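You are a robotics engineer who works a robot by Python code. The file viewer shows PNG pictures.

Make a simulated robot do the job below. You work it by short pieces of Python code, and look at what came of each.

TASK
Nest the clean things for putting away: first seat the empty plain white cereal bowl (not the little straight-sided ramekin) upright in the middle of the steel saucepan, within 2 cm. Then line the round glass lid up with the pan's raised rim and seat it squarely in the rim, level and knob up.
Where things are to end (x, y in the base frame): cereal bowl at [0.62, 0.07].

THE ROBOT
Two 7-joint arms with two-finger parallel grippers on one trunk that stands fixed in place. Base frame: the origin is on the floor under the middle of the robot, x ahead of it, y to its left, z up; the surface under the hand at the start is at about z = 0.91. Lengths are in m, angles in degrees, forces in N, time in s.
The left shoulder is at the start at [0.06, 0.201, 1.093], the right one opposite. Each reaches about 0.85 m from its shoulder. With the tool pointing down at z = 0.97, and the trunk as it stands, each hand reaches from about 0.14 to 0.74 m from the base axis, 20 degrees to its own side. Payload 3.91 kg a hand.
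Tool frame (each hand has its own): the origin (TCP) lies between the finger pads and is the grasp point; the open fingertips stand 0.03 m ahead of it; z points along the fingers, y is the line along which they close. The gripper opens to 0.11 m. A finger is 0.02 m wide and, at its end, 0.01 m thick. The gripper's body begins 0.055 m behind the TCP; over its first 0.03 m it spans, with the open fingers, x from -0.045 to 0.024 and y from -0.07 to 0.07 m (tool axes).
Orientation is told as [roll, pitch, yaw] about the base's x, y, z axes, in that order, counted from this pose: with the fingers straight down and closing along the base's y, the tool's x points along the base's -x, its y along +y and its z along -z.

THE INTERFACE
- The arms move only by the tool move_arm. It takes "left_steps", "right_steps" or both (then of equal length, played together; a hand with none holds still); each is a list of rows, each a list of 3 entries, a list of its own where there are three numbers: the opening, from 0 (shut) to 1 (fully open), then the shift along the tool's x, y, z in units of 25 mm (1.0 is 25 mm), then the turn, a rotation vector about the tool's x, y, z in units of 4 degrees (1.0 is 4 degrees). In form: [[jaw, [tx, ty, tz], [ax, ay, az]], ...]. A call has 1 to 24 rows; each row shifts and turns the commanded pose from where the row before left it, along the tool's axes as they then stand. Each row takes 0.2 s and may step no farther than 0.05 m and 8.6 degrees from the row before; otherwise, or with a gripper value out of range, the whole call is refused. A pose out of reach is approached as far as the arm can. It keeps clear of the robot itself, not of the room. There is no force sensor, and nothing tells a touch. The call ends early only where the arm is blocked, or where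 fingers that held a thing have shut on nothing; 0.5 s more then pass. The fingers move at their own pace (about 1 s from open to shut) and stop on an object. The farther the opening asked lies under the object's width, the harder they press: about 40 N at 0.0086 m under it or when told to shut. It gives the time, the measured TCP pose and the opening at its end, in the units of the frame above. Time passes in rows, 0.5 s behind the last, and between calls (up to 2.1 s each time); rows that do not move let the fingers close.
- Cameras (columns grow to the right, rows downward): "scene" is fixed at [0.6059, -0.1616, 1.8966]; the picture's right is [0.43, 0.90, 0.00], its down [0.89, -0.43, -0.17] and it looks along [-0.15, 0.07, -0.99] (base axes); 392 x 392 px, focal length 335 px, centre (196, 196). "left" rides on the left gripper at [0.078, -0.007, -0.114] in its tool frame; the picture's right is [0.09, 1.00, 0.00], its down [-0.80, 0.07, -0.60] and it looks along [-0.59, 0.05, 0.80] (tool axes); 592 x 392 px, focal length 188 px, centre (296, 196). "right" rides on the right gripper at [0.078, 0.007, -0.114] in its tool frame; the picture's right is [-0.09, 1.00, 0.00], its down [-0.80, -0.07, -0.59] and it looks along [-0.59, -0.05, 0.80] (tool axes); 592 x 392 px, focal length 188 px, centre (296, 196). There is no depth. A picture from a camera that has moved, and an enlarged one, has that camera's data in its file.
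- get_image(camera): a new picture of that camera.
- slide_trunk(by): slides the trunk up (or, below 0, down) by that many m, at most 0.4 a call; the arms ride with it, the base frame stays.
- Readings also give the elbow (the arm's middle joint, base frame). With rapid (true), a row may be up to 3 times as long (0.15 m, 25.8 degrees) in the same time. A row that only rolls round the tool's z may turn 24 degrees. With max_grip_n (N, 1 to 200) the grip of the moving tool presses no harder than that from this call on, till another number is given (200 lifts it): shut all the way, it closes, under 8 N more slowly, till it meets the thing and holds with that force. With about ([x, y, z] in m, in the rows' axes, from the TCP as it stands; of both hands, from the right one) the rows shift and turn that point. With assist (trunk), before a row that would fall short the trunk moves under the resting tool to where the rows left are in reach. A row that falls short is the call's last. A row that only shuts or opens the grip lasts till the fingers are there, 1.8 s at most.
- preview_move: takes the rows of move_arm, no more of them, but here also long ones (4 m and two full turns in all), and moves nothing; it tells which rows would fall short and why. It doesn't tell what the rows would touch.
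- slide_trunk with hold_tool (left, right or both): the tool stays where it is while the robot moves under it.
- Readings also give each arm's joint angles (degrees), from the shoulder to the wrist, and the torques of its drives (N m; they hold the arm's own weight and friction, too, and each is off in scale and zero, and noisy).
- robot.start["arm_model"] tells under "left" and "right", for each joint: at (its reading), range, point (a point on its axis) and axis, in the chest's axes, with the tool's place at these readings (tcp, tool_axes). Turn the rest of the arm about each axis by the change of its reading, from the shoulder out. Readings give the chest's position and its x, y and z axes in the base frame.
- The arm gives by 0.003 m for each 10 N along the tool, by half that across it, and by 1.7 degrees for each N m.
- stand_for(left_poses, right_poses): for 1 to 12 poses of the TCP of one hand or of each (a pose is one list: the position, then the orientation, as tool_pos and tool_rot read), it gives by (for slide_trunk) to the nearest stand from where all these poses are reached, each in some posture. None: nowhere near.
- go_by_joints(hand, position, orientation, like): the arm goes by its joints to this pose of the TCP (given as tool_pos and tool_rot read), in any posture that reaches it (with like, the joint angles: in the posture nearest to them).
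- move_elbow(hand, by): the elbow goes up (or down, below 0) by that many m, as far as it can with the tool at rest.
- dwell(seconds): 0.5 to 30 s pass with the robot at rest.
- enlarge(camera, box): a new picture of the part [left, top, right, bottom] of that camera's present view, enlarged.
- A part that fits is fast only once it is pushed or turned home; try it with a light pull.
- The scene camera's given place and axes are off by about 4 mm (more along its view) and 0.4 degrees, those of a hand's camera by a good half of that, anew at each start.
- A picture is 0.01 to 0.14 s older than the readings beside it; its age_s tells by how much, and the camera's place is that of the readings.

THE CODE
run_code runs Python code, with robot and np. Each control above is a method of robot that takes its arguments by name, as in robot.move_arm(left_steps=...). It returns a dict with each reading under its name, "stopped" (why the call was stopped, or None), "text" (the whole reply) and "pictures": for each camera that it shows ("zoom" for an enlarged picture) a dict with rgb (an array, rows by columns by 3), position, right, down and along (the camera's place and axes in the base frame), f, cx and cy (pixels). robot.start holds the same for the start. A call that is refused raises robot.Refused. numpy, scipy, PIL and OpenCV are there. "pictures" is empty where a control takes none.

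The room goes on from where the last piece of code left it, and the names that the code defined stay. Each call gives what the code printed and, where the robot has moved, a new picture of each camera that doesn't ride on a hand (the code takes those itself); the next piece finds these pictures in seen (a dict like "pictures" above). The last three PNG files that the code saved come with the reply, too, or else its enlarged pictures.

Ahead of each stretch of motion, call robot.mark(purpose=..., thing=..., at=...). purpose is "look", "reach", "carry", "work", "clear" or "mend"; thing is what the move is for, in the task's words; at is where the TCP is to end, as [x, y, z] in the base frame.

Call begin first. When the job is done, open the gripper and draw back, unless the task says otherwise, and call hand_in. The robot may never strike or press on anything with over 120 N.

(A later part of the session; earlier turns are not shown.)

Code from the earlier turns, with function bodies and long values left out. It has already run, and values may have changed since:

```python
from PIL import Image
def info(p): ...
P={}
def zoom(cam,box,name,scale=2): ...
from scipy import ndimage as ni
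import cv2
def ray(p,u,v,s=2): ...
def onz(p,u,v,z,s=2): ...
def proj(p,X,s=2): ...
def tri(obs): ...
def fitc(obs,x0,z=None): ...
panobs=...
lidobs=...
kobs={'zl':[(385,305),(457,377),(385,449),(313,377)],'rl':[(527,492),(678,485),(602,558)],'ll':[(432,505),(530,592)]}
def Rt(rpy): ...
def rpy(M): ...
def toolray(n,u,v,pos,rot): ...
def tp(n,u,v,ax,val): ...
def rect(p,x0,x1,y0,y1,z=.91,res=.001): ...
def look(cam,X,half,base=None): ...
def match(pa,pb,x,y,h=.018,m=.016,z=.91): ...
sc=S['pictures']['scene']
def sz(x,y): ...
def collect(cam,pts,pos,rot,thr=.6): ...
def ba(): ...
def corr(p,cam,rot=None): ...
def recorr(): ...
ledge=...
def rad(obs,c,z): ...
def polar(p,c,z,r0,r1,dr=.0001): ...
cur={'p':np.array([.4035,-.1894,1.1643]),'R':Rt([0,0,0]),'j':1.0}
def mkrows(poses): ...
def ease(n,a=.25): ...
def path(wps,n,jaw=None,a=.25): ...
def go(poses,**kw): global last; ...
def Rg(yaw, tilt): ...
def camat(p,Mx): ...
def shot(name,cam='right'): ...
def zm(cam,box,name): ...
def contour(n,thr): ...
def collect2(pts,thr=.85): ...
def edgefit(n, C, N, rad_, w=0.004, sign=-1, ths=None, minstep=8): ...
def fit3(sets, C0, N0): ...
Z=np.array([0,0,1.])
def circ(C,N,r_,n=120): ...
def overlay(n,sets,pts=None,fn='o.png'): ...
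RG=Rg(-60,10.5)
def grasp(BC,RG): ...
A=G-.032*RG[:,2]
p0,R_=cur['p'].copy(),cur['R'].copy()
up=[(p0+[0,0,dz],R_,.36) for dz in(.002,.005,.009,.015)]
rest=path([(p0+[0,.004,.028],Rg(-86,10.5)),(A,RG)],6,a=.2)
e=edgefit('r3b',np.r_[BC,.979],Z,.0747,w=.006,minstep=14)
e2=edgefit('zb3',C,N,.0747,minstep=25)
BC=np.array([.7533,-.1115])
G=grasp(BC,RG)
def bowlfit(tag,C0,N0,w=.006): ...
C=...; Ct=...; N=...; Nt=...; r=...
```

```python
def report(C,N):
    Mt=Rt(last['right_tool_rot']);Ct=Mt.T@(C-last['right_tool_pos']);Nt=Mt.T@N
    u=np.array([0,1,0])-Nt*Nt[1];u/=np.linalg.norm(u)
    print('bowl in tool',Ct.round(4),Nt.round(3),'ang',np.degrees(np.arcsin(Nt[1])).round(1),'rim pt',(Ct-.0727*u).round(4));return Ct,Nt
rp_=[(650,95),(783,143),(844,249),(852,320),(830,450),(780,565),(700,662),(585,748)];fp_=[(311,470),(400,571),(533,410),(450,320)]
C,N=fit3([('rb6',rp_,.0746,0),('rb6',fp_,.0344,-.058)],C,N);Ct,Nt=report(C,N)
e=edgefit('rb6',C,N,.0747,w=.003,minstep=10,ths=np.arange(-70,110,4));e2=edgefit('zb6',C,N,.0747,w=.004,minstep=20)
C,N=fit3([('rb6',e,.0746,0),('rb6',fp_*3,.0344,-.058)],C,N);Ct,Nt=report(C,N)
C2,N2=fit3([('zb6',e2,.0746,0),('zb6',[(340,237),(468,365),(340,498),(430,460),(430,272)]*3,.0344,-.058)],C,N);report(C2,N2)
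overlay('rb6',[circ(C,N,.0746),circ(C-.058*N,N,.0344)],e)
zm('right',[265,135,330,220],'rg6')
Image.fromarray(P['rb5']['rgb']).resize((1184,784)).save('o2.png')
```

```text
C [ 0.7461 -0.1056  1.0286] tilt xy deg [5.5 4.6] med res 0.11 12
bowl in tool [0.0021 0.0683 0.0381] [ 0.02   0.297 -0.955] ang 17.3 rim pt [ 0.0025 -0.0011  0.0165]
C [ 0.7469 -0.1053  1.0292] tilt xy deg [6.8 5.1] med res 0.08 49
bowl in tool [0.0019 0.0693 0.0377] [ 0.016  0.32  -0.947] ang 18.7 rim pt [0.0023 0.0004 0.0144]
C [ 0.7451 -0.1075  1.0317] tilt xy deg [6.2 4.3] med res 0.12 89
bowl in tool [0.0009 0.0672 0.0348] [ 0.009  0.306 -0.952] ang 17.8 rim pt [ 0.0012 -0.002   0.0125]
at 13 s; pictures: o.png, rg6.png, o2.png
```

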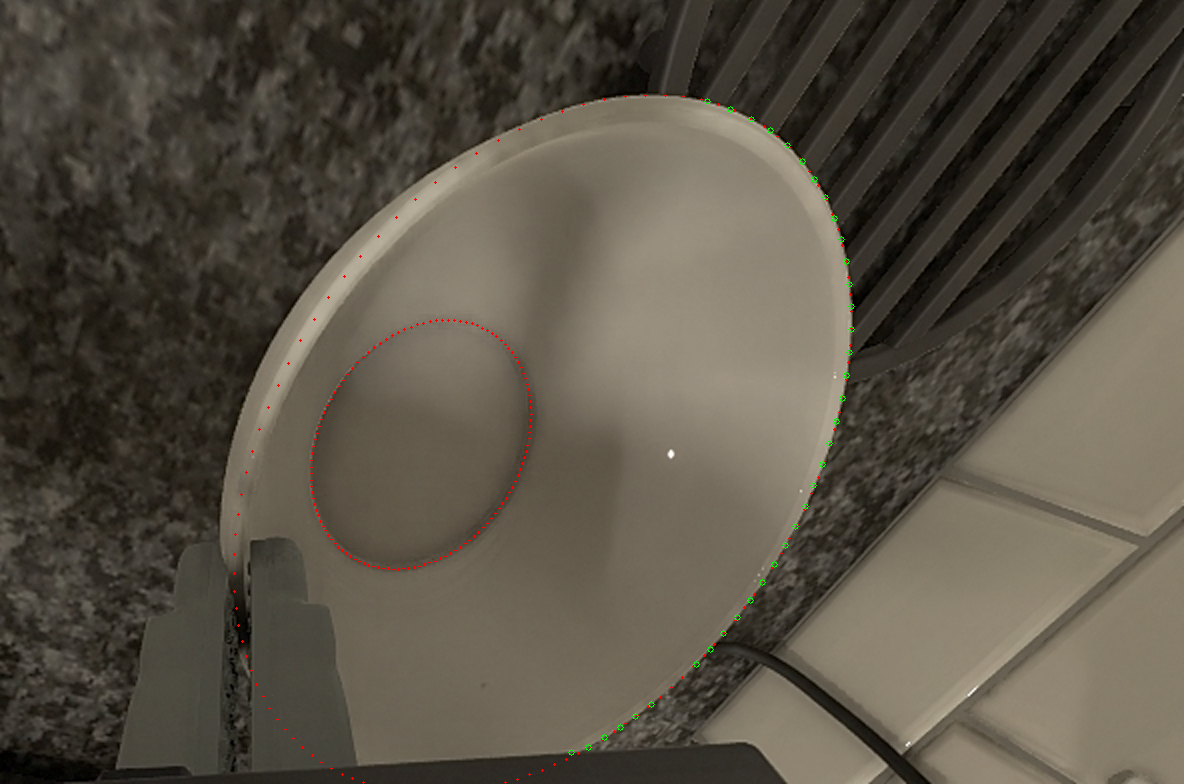

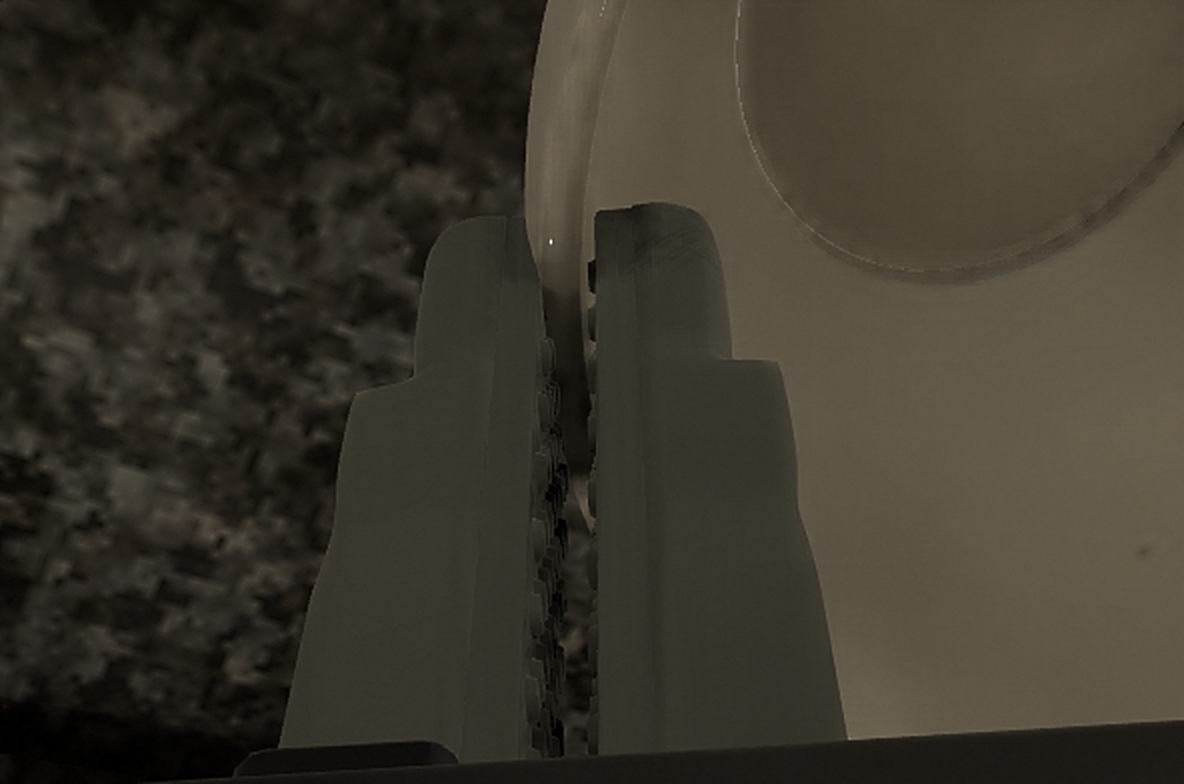

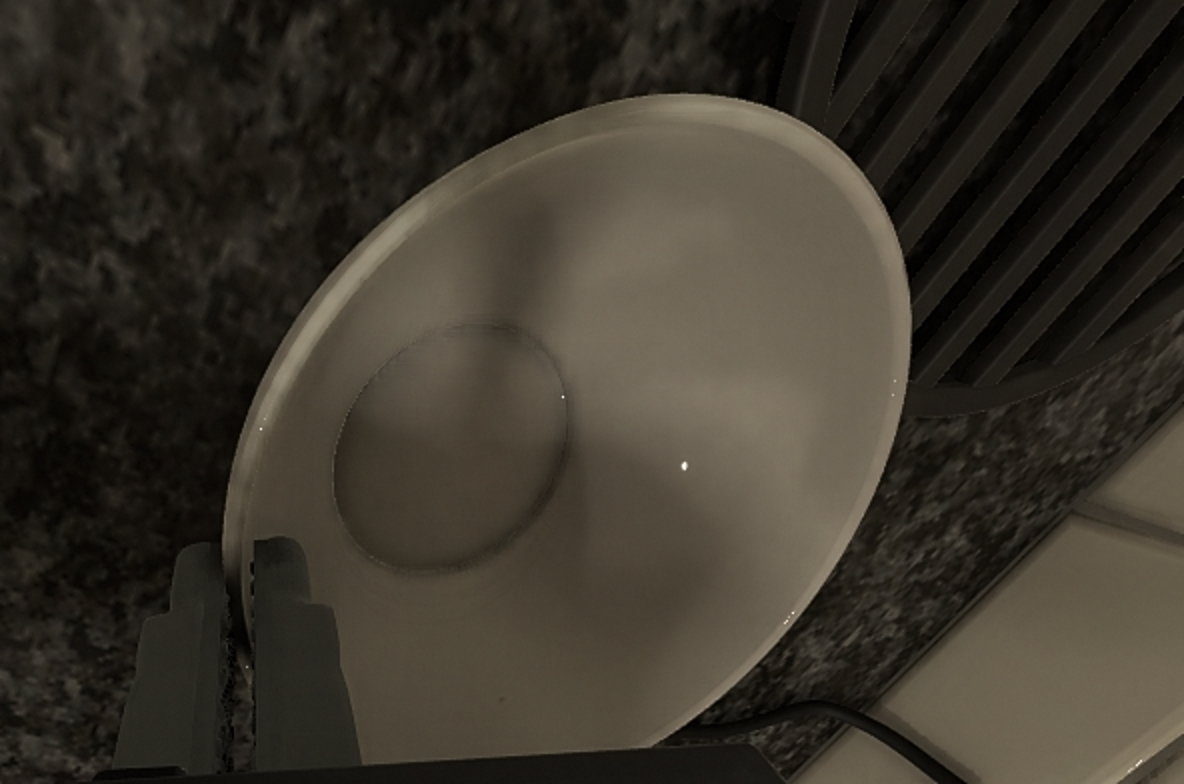

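```python
zm('scene',[237,182,317,262],'zp6')
d=cv2.phaseCorrelate(P['zp']['rgb'].mean(2)[60:330,60:330],P['zp6']['rgb'].mean(2)[60:330,60:330]);print('pan shift px',d)
print(tri([('zp',328,410),('lp',613,466)]),fitc(ledge,[.62,.07,.09,1.0]))
Ct=np.array([.0018,.0687,.0372]);Nt=np.array([.014,.31,-.9506]);Nt/=np.linalg.norm(Nt)
PC=np.array([.6183,.0695]);RP=Rg(-40,11.7);U=np.r_[RP[:2,1]/np.linalg.norm(RP[:2,1]),0]
T=np.r_[PC,0]+.006*U-RP@Ct;T[2]=1.122;print(T)
p0=cur['p'];dv=T-p0;dv[2]=0
ps=path([(p0+.1*dv+[0,0,.045],Rg(-58,10.6)),(p0+.4*dv+[0,0,.077],Rg(-52,11)),(p0+.8*dv+[0,0,.077],Rg(-43,11.5)),(T,RP)],14,a=.35)
pv=robot.preview_move(right_steps=mkrows(ps))['text'];print(pv)
if 'every row' in pv and np.hypot(*d[0])<2:
    robot.mark(purpose='carry',thing='white cereal bowl',at=[T[0],T[1],1.01])
    r=go(ps)
    shot('r7');zm('right',[270,20,500,220],'rb7');zm('scene',[240,178,330,268],'zb7')
    Mt=Rt(last['right_tool_rot']);C=last['right_tool_pos']+Mt@Ct;N=Mt@Nt
    for n,f in(('rb7','o.png'),('zb7','o2.png'),('r7','o3.png')): overlay(n,[circ(C,N,.0746),circ(C-.058*N,N,.0344),circ(np.r_[PC,1.003],Z,.0893)],fn=f)
```

```text
pan shift px ((-0.06294022921258602, -0.00066695136226258), 0.9152886556049469)
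(array([0.6188, 0.0691, 0.9158]), array([0.0001, 0.0001])) (array([0.6189, 0.0693, 0.0838, 0.9968]), np.float64(0.0007))
[0.57544462 0.01562664 1.122     ]
every row is in reach
stopped None t 15.6 pos [0.5755, 0.0144, 1.1205] rot [11.5, 0.0, -40.0] w 0.0031 
 cmd [0.5754 0.0156 1.122 ] [ 11.7   0.  -40. ] err mm [ 0.1 -1.2 -1.5] 
 q [-26.0, 46.7, 2.9, 58.0, -16.0, 74.4, 70.9] tq [-5.3, -23.17, 3.23, -5.56, 0.26, -0.66, -0.02] elbow [0.2797, -0.1816, 1.3469] chest [0.0031, -0.0002, 1.0928]
at 16 s; pictures: scene, o.png, o2.png, o3.png
```

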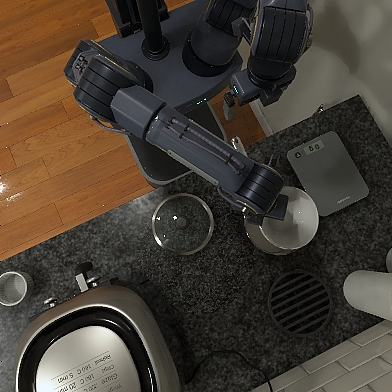

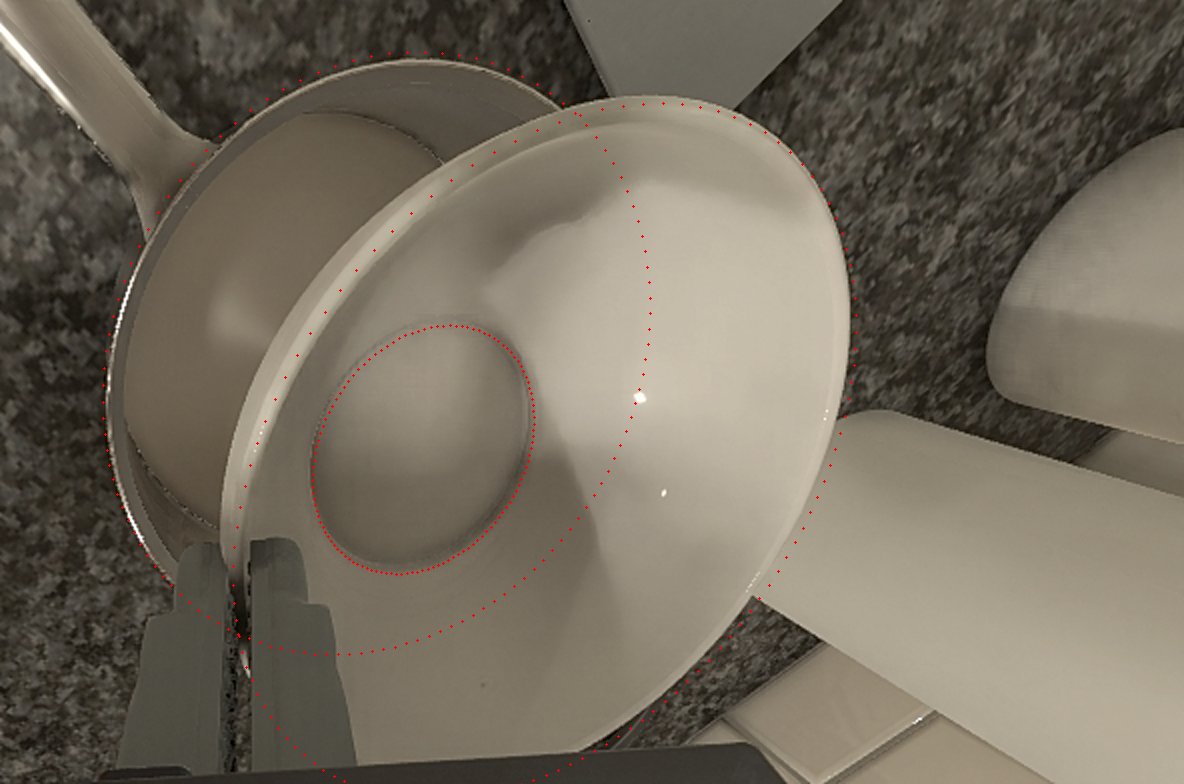

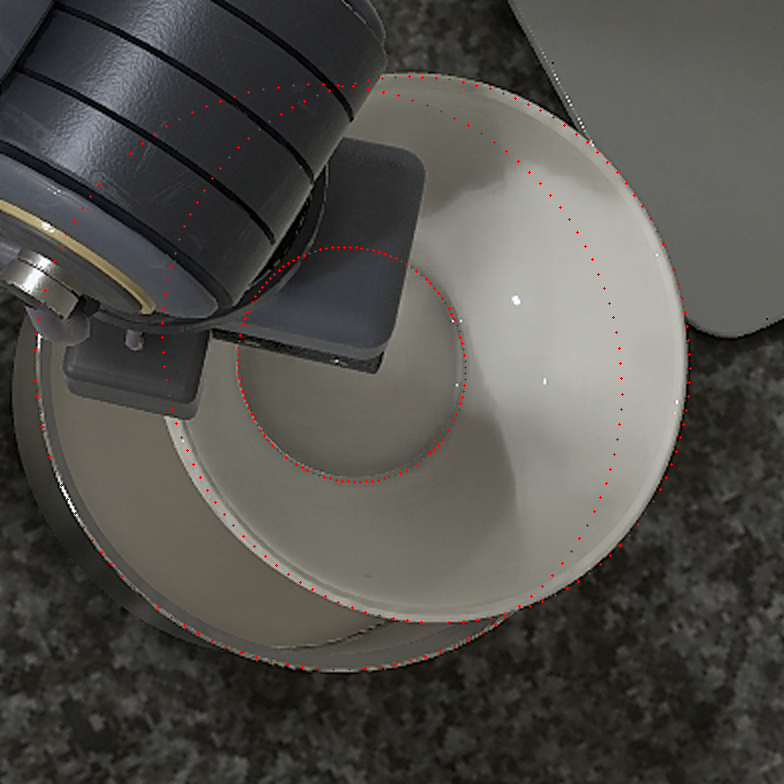

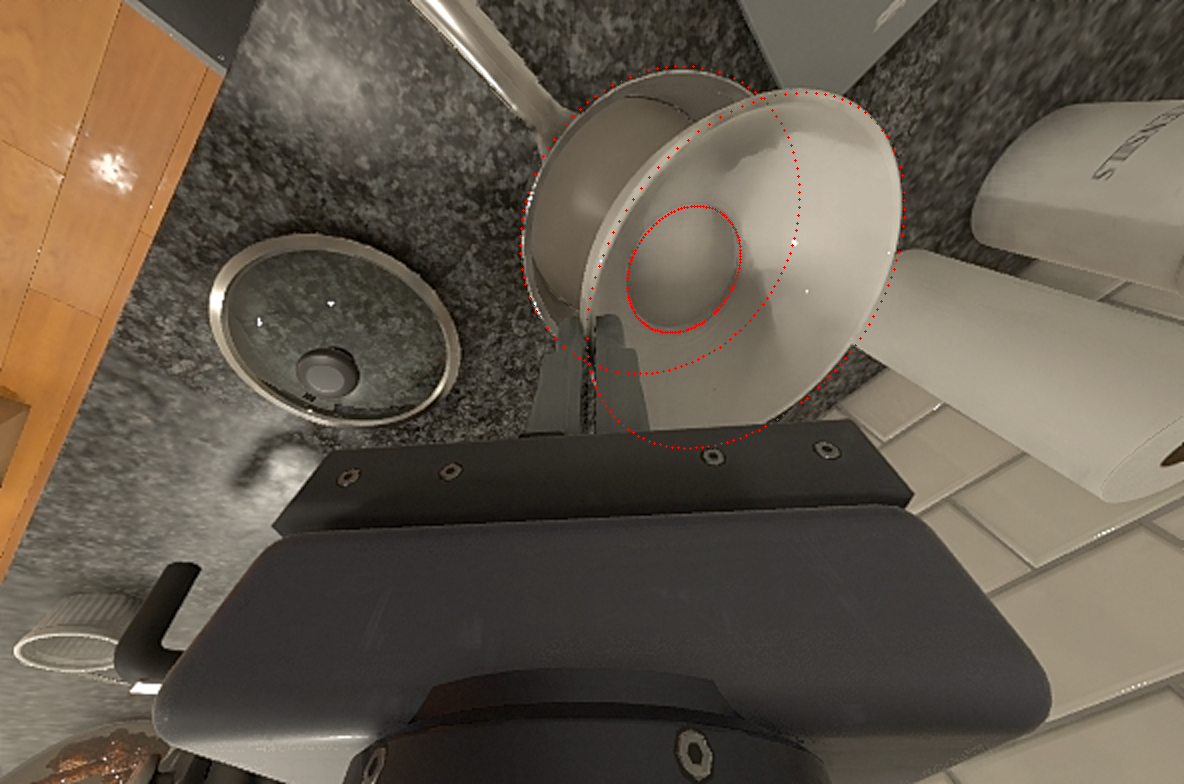

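```python
collect2([(.43,-.03),(.43,.02),(.48,-.03),(.44,.14),(.5,.14),(.55,.17),(.7,.22),(.72,.28),(.45,-.3),(.45,-.38)])
X,views=ba();recorr()
print(tri([('zp',328,410),('lp',613,466)]),fitc(ledge,[.62,.07,.09,1.0]))
e=edgefit('rb7',C,N,.0747,w=.003,minstep=10,ths=np.arange(-50,125,4));e2=edgefit('zb7',C,N,.0747,w=.003,minstep=20)
C1,N1=fit3([('rb7',e,.0746,0),('rb7',fp_*3,.0344,-.058)],C,N);report(C1,N1)
C2,N2=fit3([('zb7',e2,.0746,0)],C,N)
C3,N3=fit3([('zb7',e2,.0746,0),('rb7',e,.0746,0),('rb7',fp_*3,.0344,-.058)],C,N)
po=dict(panobs);po['rb7']=[(420,58),(107,395),(140,545),(150,235),(300,87),(555,103)]
po['zp']=po['zp'][:4];po['rp']=[(660,256),(869,400),(420,313),(800,285)]
print(fitc(po,[.62,.07,.09,1.0]),fitc({'rb7':po['rb7']},[.62,.07,.09,1.0],1.003))
```

```text
0.48 -0.03 [0.9782, -0.0019, -0.0008]
0.45 -0.3 [0.9427, -0.0007, 0.0039]
0.45 -0.38 [0.9445, -0.0004, 0.0059]
x [[-3.6 -0.  -6.2 -2.2 -0.2  1.4]
 [-0.2  3.7  0.  -0.7 -1.   5.7]
 [-1.   0.5 -0.4  6.5  0.2  0.4]] [0.9102 0.0098 0.0298] 
views [[-0.1 -0.1  0.1 -0.2 -0.1 -1. ]
 [-0.  -0.4  0.2  1.   0.7 -0.5]
 [-0.1  0.1  0.4 -1.3  0.4 -0.6]
 [ 0.8 -0.  -0.9 -0.1  0.5  1. ]
 [-0.3  0.4  0.2  0.3  0.1 -0. ]] 
sd [2.5 1.6 1.8 1.7 2.6 1.9 0.9 0.9 1.3 1.6 1.9 2.3 0.7 0.6 1.3 1.2 1.5 1.9
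 1.6 0.4 1.7] rms 0.21
(array([0.6188, 0.069 , 0.9158]), array([0.0001, 0.0001])) (array([0.6189, 0.0692, 0.0838, 0.9967]), np.float64(0.0007))
C [0.6206 0.0739 1.0961] tilt xy deg [2.9 6.2] med res 0.06 42
bowl in tool [0.0037 0.0682 0.0388] [ 0.031  0.31  -0.95 ] ang 18.1 rim pt [ 0.0045 -0.0009  0.0163]
C [0.6204 0.0692 1.1058] tilt xy deg [3.  5.2] med res 0.13 66
C [0.6217 0.0721 1.0978] tilt xy deg [4.7 5. ] med res 0.28 108
(array([0.6189, 0.069 , 0.089 , 1.0029]), np.float64(0.0008)) (array([0.6194, 0.0687, 0.0894]), np.float64(0.0004))
at 16 s; pictures: 175_zoom.png, 176_zoom.png, 177_zoom.png
```

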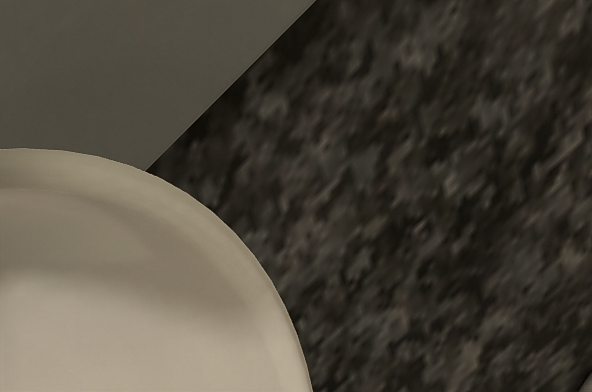

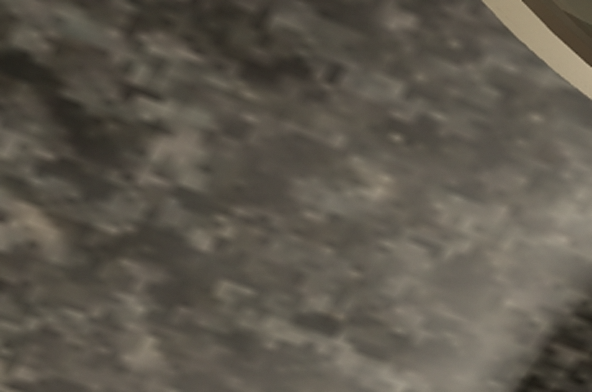

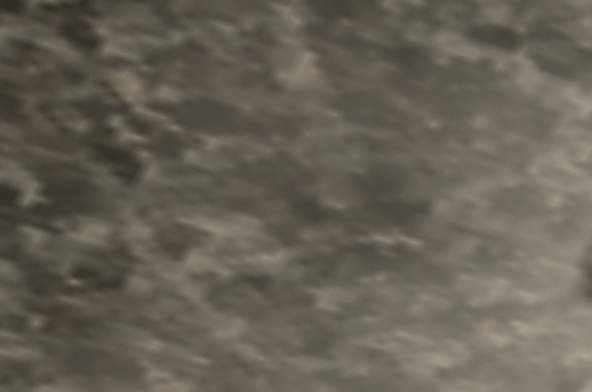

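```python
PC=np.array([.619,.069])
T=cur['p']+[.0013,.0005,-.1108]
robot.mark(purpose='carry',thing='white cereal bowl',at=T.tolist())
p0=cur['p'].copy();fr=[.03,.11,.24,.39,.54,.67,.77,.85,.91,.955,.985,1]
r=go([(p0+(T-p0)*[min(1,2*f),min(1,2*f),f],RP,0.) for f in fr])
def both(tag,C,N):
    zm('right',[250,10,500,220],'rb'+tag);zm('scene',[237,182,317,262],'zb'+tag)
    for n,f in(('rb'+tag,'o.png'),('zb'+tag,'o2.png')): overlay(n,[circ(C,N,.0746),circ(C-.058*N,N,.0344),circ(np.r_[PC,1.003],Z,.0893)],fn=f)
Ct=np.array([.003,.0684,.038]);Mt=Rt(last['right_tool_rot']);C=last['right_tool_pos']+Mt@Ct;N=Mt@Nt;print(C,N)
both('8',C,N);zm('right',[260,125,330,215],'rg8')
```

```text
stopped None t 18.4 pos [0.5764, 0.0166, 1.0104] rot [11.5, 0.0, -40.1] w 0.0031 
 cmd [0.5767 0.0161 1.0112] [ 11.7   0.  -40. ] err mm [-0.3  0.5 -0.8] 
 q [-23.2, 51.9, 1.1, 69.1, -16.7, 57.6, 71.5] tq [-5.73, -23.16, 4.2, -5.08, 0.28, -0.71, -0.01] elbow [0.3025, -0.1762, 1.3253] chest [0.0031, -0.0004, 1.0928]
[0.62215868 0.07559767 0.98679963] [0.06288906 0.09641881 0.99335209]
at 18 s; pictures: scene, o.png, o2.png, rg8.png
```

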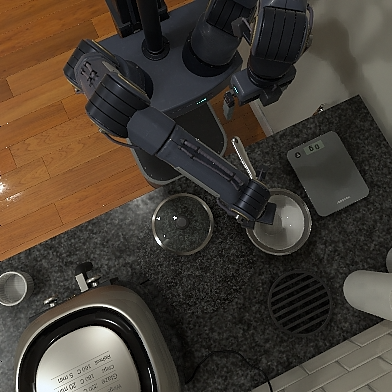

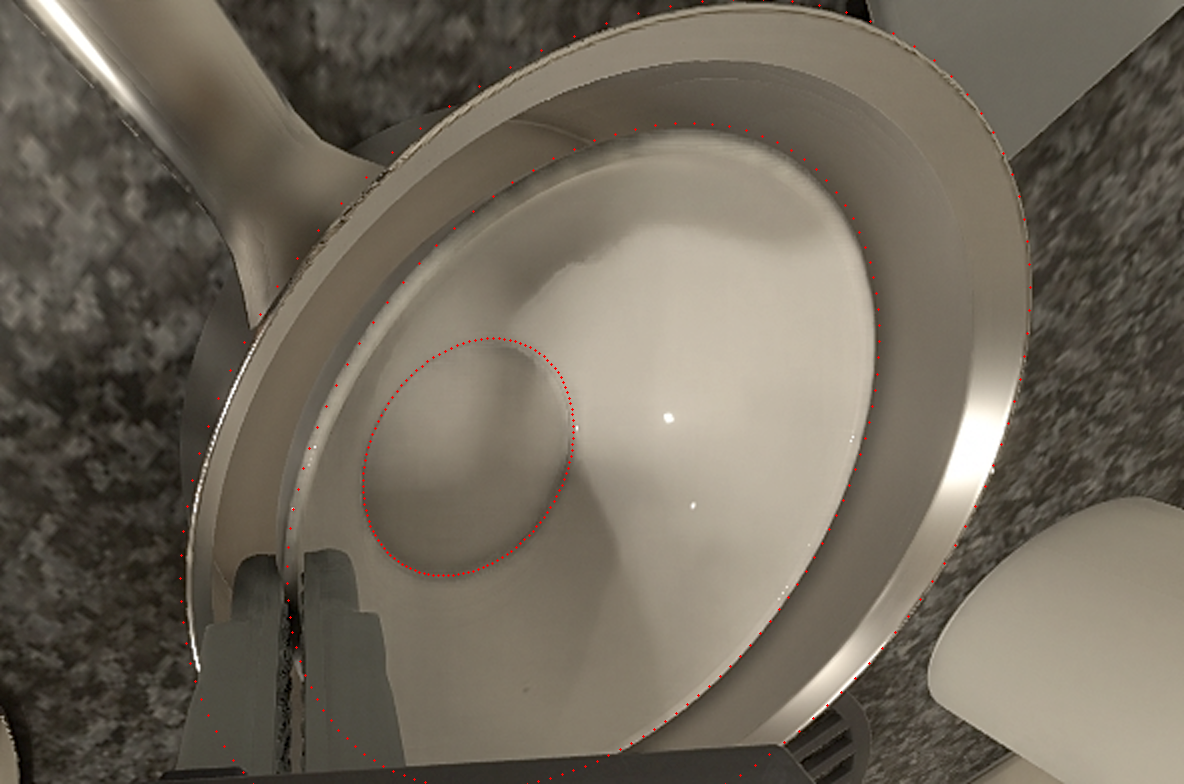

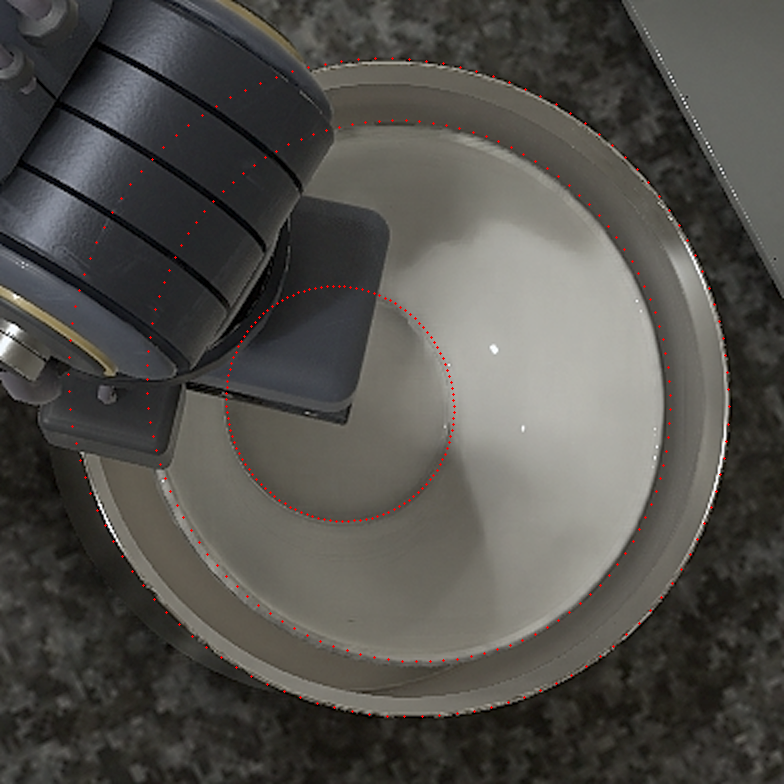

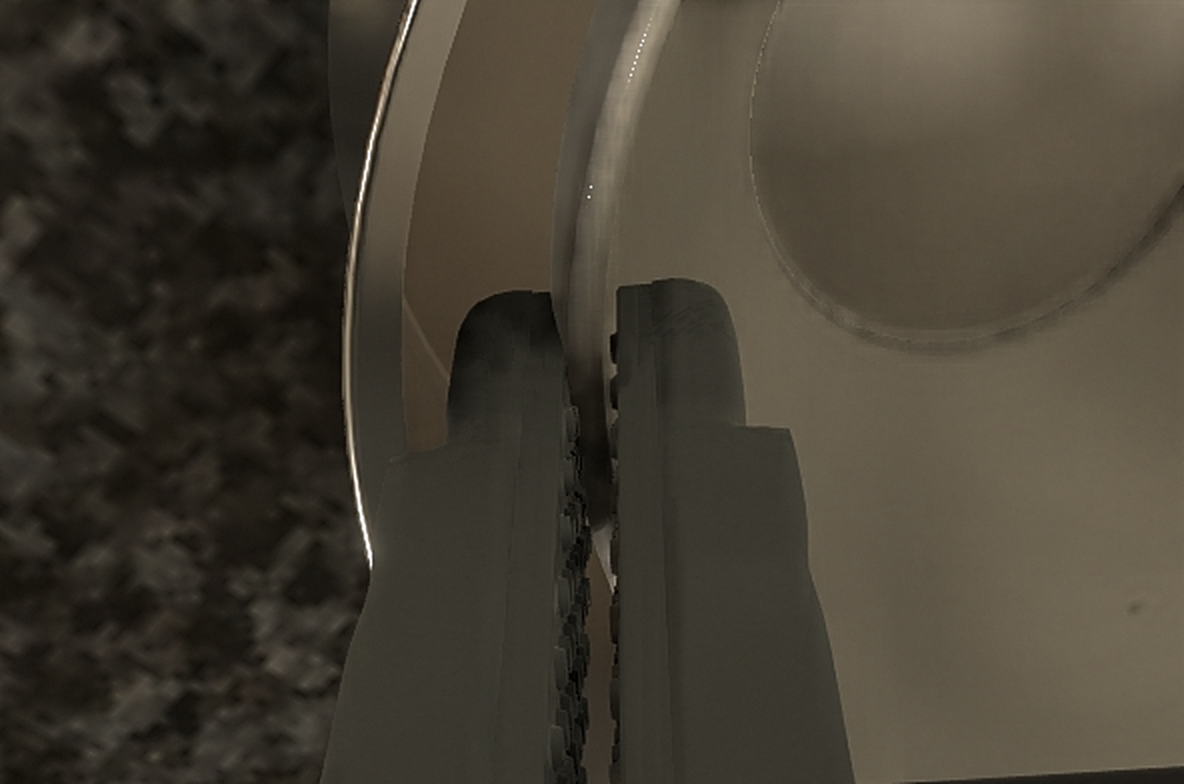

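```python
T=cur['p']+.0007*U+[0,0,-.0028]
robot.mark(purpose='carry',thing='white cereal bowl',at=T.tolist())
r=go(path([(T,RP)],2))
Mt=Rt(last['right_tool_rot']);C=last['right_tool_pos']+Mt@Ct;N=Mt@Nt;print(C,N)
both('9',C,N);zm('right',[260,125,330,215],'rg9')
```

```text
stopped None t 19.1 pos [0.5784, 0.0151, 1.0081] rot [11.9, 0.1, -40.0] w 0.0031 
 cmd [0.5772 0.0167 1.0084] [ 11.7   0.  -40. ] err mm [ 1.2 -1.6 -0.3] 
 q [-23.0, 52.0, 1.3, 69.1, -16.6, 57.3, 71.2] tq [-5.09, -20.6, 4.62, -4.85, 0.28, -0.74, -0.04] elbow [0.3043, -0.176, 1.3235] chest [0.0014, 0.001, 1.0925]
[0.62412953 0.07432816 0.9850263 ] [0.05959042 0.09009859 0.99414849]
at 19 s; pictures: scene, o.png, o2.png, rg9.png
```

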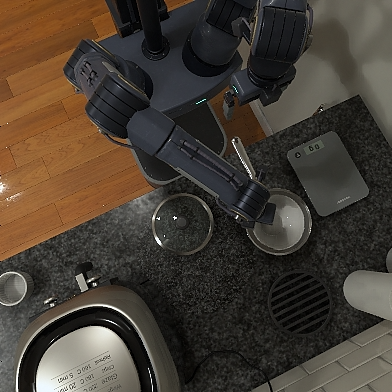

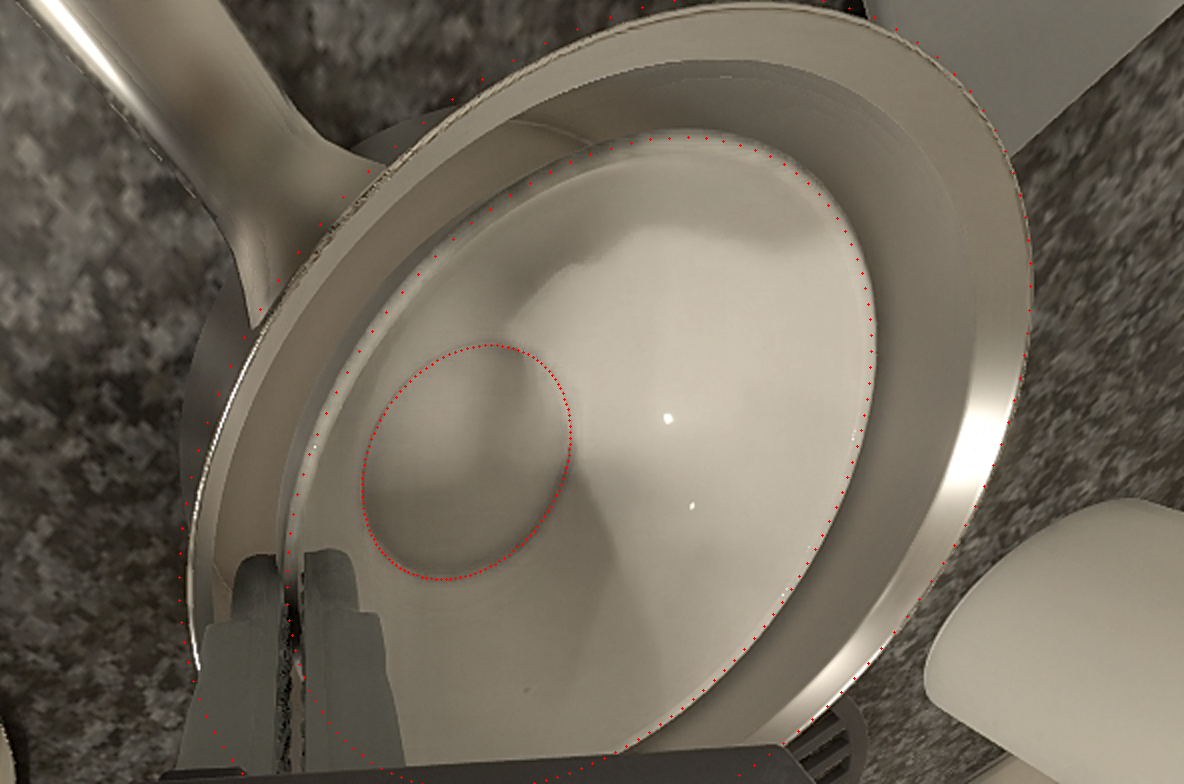

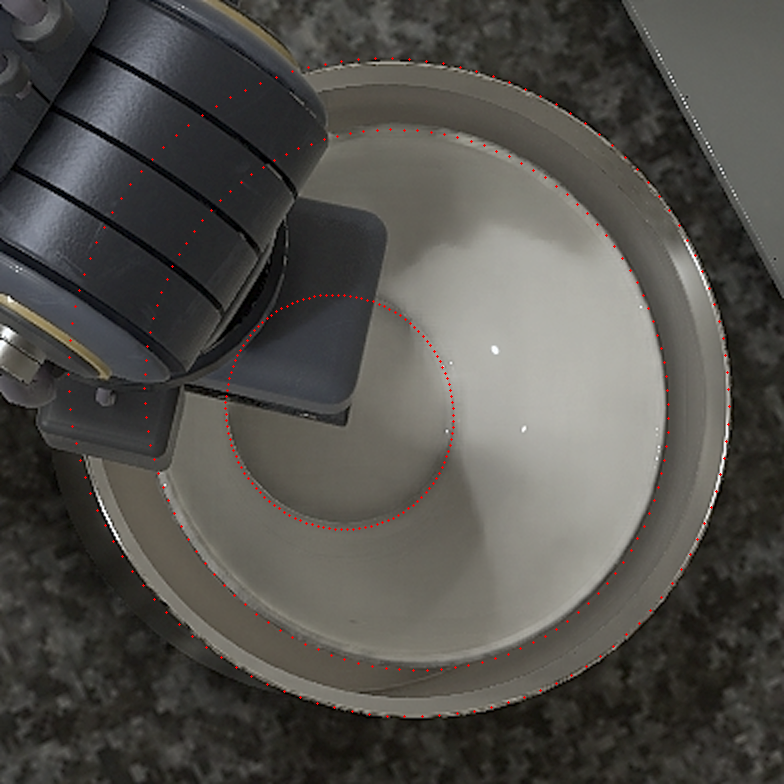

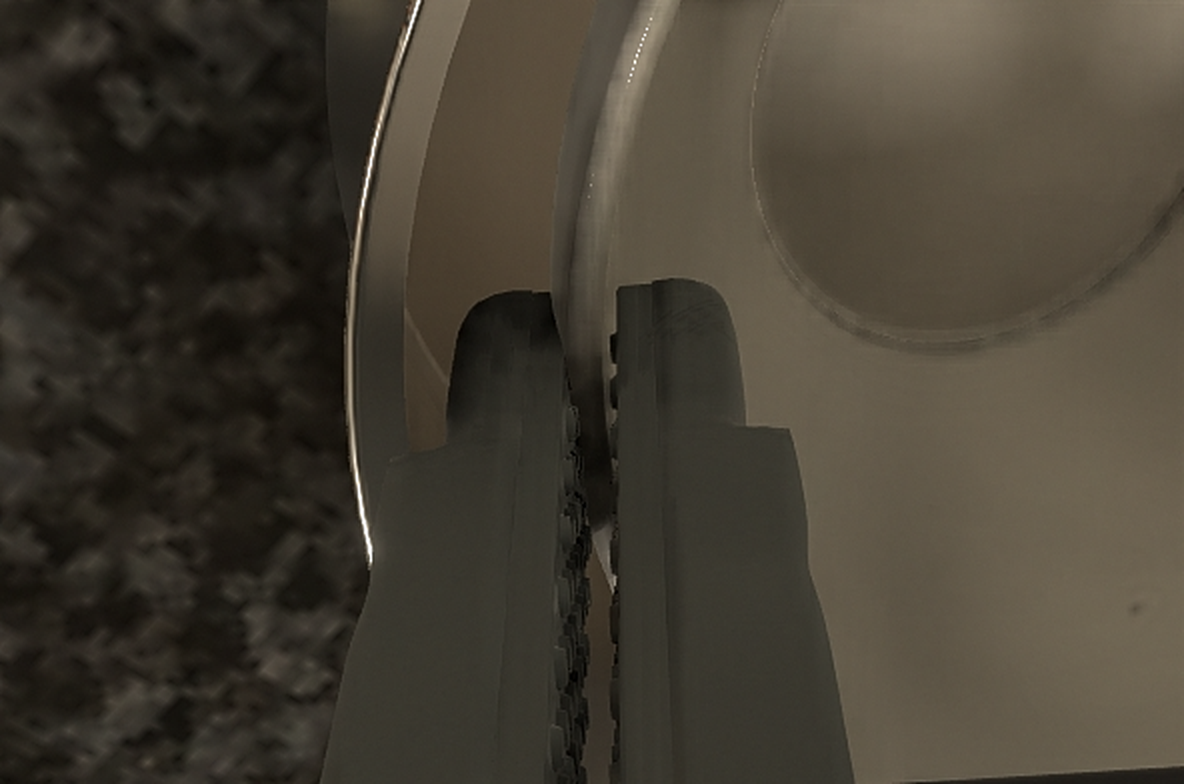

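```python
def shift(a,b,box):
    x0,y0,x1,y1=[v//2 for v in box];A=P[a]['rgb'].mean(2).astype(np.float32);B=P[b]['rgb'].mean(2).astype(np.float32)
    A=cv2.resize(ni.gaussian_filter(A,.8),None,fx=4,fy=4,interpolation=cv2.INTER_CUBIC);B=cv2.resize(ni.gaussian_filter(B,.8),None,fx=4,fy=4,interpolation=cv2.INTER_CUBIC)
    c=cv2.matchTemplate(B[4*y0-20:4*y1+20,4*x0-20:4*x1+20],A[4*y0:4*y1,4*x0:4*x1],cv2.TM_CCOEFF_NORMED);i,j=np.unravel_index(c.argmax(),c.shape);return round(float(c.max()),2),(j-20)/2,(i-20)/2
for nm,bx in dict(right=(700,300,750,500),bottom=(300,695,500,740),left=(80,480,150,600),topr=(630,170,720,270)).items(): print(nm,shift('zp','zb8',bx),shift('zb8','zb9',bx))
print('bowl',shift('zb8','zb9',(400,420,680,670)),'hand',shift('zb8','zb9',(250,200,400,430)))
print('in hand: bowl',shift('rb8','rb9',(600,120,890,500)),'counter',shift('rb8','rb9',(20,250,170,550)),shift('rb8','rb9',(1040,200,1170,480)))
for n in('rb8','rb9'):
    e=edgefit(n,C,N,.0747,w=.003,minstep=10,ths=np.arange(-50,125,4));C1,N1=fit3([(n,e,.0746,0),(n,[(362,480),(440,578),(573,430),(490,341)]*3,.0344,-.058)],C,N)
    e=edgefit(n,np.r_[PC,1.003],Z,.089,w=.003,minstep=8);C2,N2=fit3([(n,e,.0892,0)],np.r_[PC,1.003],Z);print('rel',(C1-C2).round(4))
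```

```text
right (0.98, np.float64(2.5), np.float64(1.0)) (1.0, np.float64(1.5), np.float64(0.5))
bottom (0.95, np.float64(1.0), np.float64(-0.5)) (0.99, np.float64(1.5), np.float64(0.5))
left (0.91, np.float64(2.5), np.float64(0.0)) (0.99, np.float64(1.5), np.float64(0.0))
topr (0.93, np.float64(7.5), np.float64(9.5)) (0.99, np.float64(1.5), np.float64(0.0))
bowl (1.0, np.float64(1.5), np.float64(0.5)) hand (0.99, np.float64(-2.5), np.float64(2.0))
in hand: bowl (1.0, np.float64(1.0), np.float64(0.0)) counter (1.0, np.float64(-3.0), np.float64(0.5)) (0.99, np.float64(-5.5), np.float64(2.0))
C [0.6222 0.0749 0.986 ] tilt xy deg [2.8 5.6] med res 0.21 51
C [0.6199 0.0694 1.0036] tilt xy deg [0.5 0.4] med res 0.13 53
rel [ 0.0023  0.0055 -0.0176]
C [0.6229 0.0743 0.9857] tilt xy deg [2.9 4.8] med res 0.19 50
C [0.6204 0.0694 1.0035] tilt xy deg [0.4 0.3] med res 0.11 51
rel [ 0.0025  0.005  -0.0177]
at 19 s; pictures: none, as the robot has not moved
```

```python
p1=cur['p']+.0015*U+[0,0,.002];ax=-RP[:,2]
ps=[(p1,RP,.08),(p1,RP,.08)]+[(p1+d*ax,RP,j) for d,j in[(.002,.08),(.005,.08),(.008,.12),(.012,.12),(.018,.12),(.028,.12),(.04,.12),(.047,.12)]]
robot.mark(purpose='clear',thing='white cereal bowl',at=ps[-1][0].tolist())
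r=go(ps)
C=np.r_[PC,.984];both('10',C,Z)
zm('scene',[143,184,223,264],'zl10');print('lid shift',shift('zl','zl10',(300,290,470,460)),shift('zl','zl10',(300,650,500,720)))
for nm,bx in dict(right=(700,300,750,500),bottom=(300,695,500,740),left=(80,480,150,600)).items(): print(nm,shift('zp','zb10',bx))
```

```text
stopped None t 21.7 pos [0.5704, 0.0083, 1.0569] rot [11.8, 0.1, -40.0] w 0.0129 
 cmd [0.572  0.0105 1.0564] [ 11.7   0.  -40. ] err mm [-1.6 -2.2  0.5] 
 q [-24.0, 47.6, 1.5, 67.7, -15.7, 63.3, 70.6] tq [-4.53, -19.51, 3.41, -4.52, 0.17, -0.32, -0.03] elbow [0.2878, -0.181, 1.3425] chest [0.0016, 0.0012, 1.0924]
lid shift (0.18, np.float64(1.0), np.float64(-0.5)) (0.99, np.float64(0.0), np.float64(0.0))
right (0.99, np.float64(-7.5), np.float64(0.5))
bottom (0.96, np.float64(-7.0), np.float64(-0.5))
left (0.88, np.float64(-7.5), np.float64(0.0))
at 22 s; pictures: scene, o.png, o2.png, zl10.png
```

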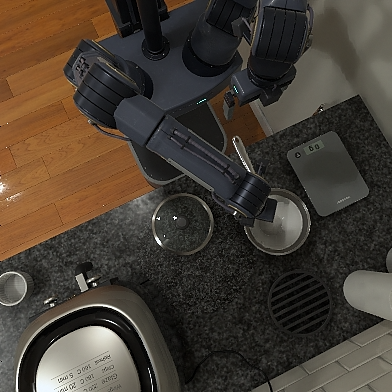

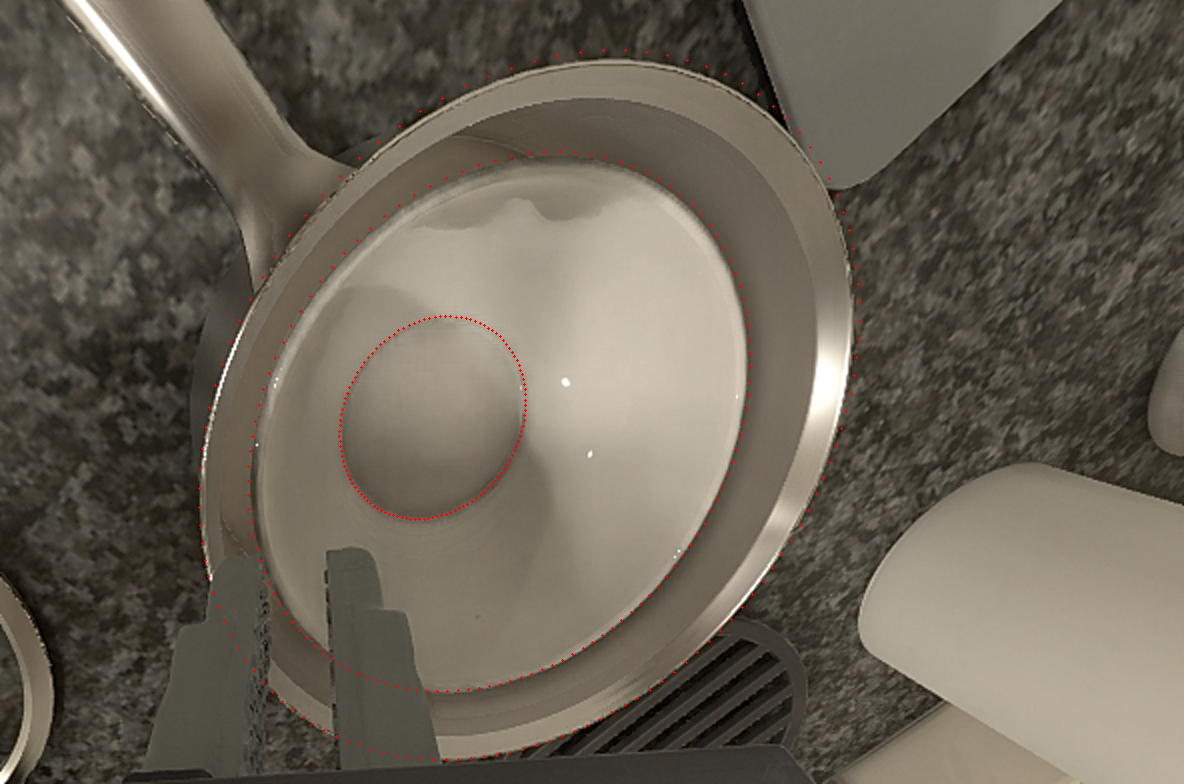

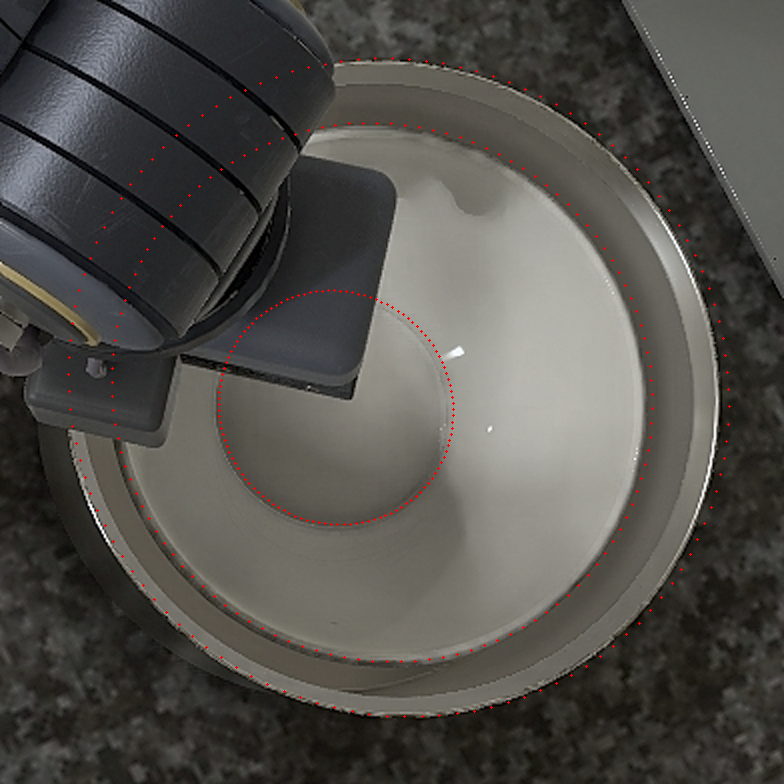

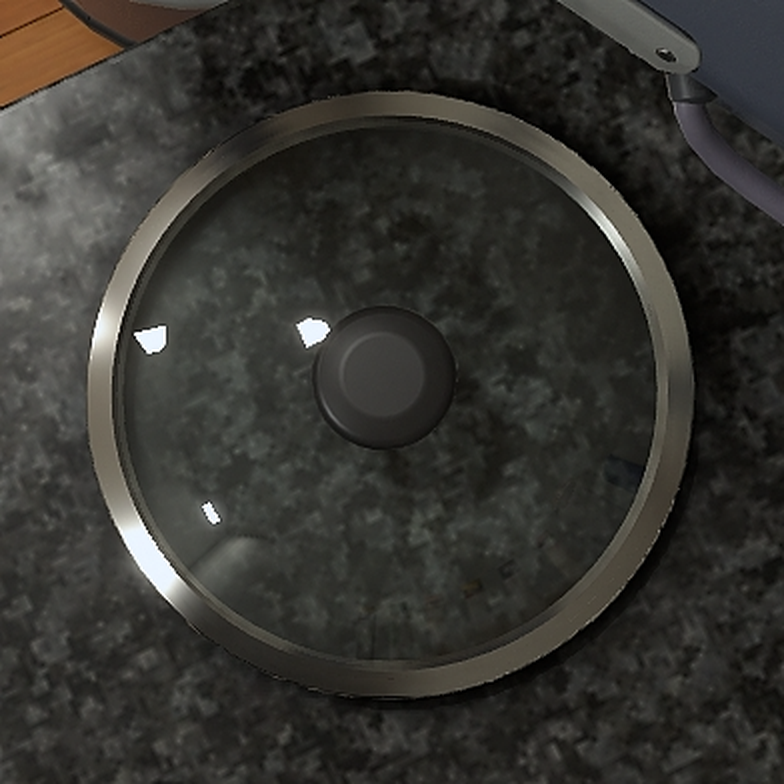

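```python
k=fitc(kobs,[.5,-.16,.02,.96]);print(k)
lo={'zl':lidobs['zl'][:4],'rl':lidobs['rl'],'ll':lidobs['ll'][:3]};print(fitc(lo,[.5,-.16,.09,.92]))
KC=k[0][:2]
head=[(430,147),(620,177),(760,238),(880,335),(935,405),(952,480),(915,570),(830,635),(690,661),(500,637),(350,580),(200,470),(131,320),(185,212),(300,166)]
base=[(640,170),(705,161),(790,178),(880,228),(945,295),(963,350),(945,395)]
for z in np.arange(.975,.93,-.004):
    print(round(z,3),'head max r',round(1000*min(np.linalg.norm(onz(P['r2k'],u,v,z)[:2]-KC) for u,v in head),1),'base',[float(round(1000*np.linalg.norm(onz(P['r2k'],u,v,z)[:2]-KC),1)) for u,v in base])
```

```text
(array([ 0.5087, -0.1607,  0.0203,  0.9646]), np.float64(0.0002))
(array([ 0.5084, -0.1608,  0.0898,  0.9207]), np.float64(0.0006))
0.975 head max r 9.2 base [35.1, 38.3, 40.7, 41.6, 40.7, 38.6, 35.1]
0.971 head max r 14.3 base [31.5, 34.7, 37.1, 38.0, 37.1, 35.0, 31.5]
0.967 head max r 18.9 base [27.9, 31.1, 33.5, 34.4, 33.5, 31.4, 28.0]
0.963 head max r 20.3 base [24.5, 27.6, 29.9, 30.7, 30.0, 27.9, 24.6]
0.959 head max r 19.6 base [21.1, 24.2, 26.4, 27.1, 26.4, 24.5, 21.4]
0.955 head max r 16.5 base [18.0, 20.8, 22.8, 23.5, 22.9, 21.2, 18.3]
0.951 head max r 12.8 base [15.2, 17.6, 19.4, 19.9, 19.4, 18.0, 15.7]
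0.947 head max r 9.3 base [13.0, 14.7, 16.0, 16.3, 16.0, 15.1, 13.6]
0.943 head max r 6.0 base [11.7, 12.3, 12.7, 12.6, 12.7, 12.7, 12.5]
0.939 head max r 3.9 base [11.5, 10.6, 9.7, 9.0, 9.7, 11.0, 12.4]
0.935 head max r 4.8 base [12.6, 10.1, 7.4, 5.4, 7.4, 10.4, 13.5]
0.931 head max r 7.8 base [14.7, 11.0, 6.4, 1.8, 6.4, 11.1, 15.6]
at 22 s; pictures: none, as the robot has not moved
```

```python
RL=Rg(-40,0);KC=np.array([.5086,-.1607]);GL=np.r_[KC,.979]
robot.mark(purpose='reach',thing='round glass lid',at=GL.tolist())
p0=cur['p'].copy()
ps=path([(np.r_[p0[:2]+.5*(KC-p0[:2]),1.06],Rg(-40,5)),(np.r_[p0[:2]+.92*(KC-p0[:2]),1.043],RL),(np.r_[KC,1.015],RL)],11,jaw=.65,a=.35)
r=go(ps)
def lidview(tag,C,N,extra=[]):
    shot('r'+tag);q=proj(sc,C,1)[0].round();zm('scene',list(q-45)+list(q+45),'zl'+tag);zm('right',[190,40,430,215],'rl'+tag)
    for n,f in(('rl'+tag,'o.png'),('zl'+tag,'o2.png')): overlay(n,[circ(C,N,.0898),circ(C+.0435*N,N,.0203,40)]+extra,fn=f)
lidview('11',np.r_[KC,.9207],Z)
```

```text
stopped None t 24.1 pos [0.5083, -0.1616, 1.0141] rot [0.2, 0.3, -39.8] w 0.0716 
 cmd [ 0.5086 -0.1607  1.015 ] [ -0.   0. -40.] err mm [-0.3 -0.9 -0.9] 
 q [-12.0, 34.7, -2.6, 88.6, -20.6, 61.7, 60.3] tq [-4.18, -16.61, 2.98, -3.93, 0.09, -0.21, -0.01] elbow [0.2472, -0.2572, 1.3672] chest [0.0015, 0.0008, 1.0929]
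at 24 s; pictures: scene, rl11.png, o.png, o2.png
```

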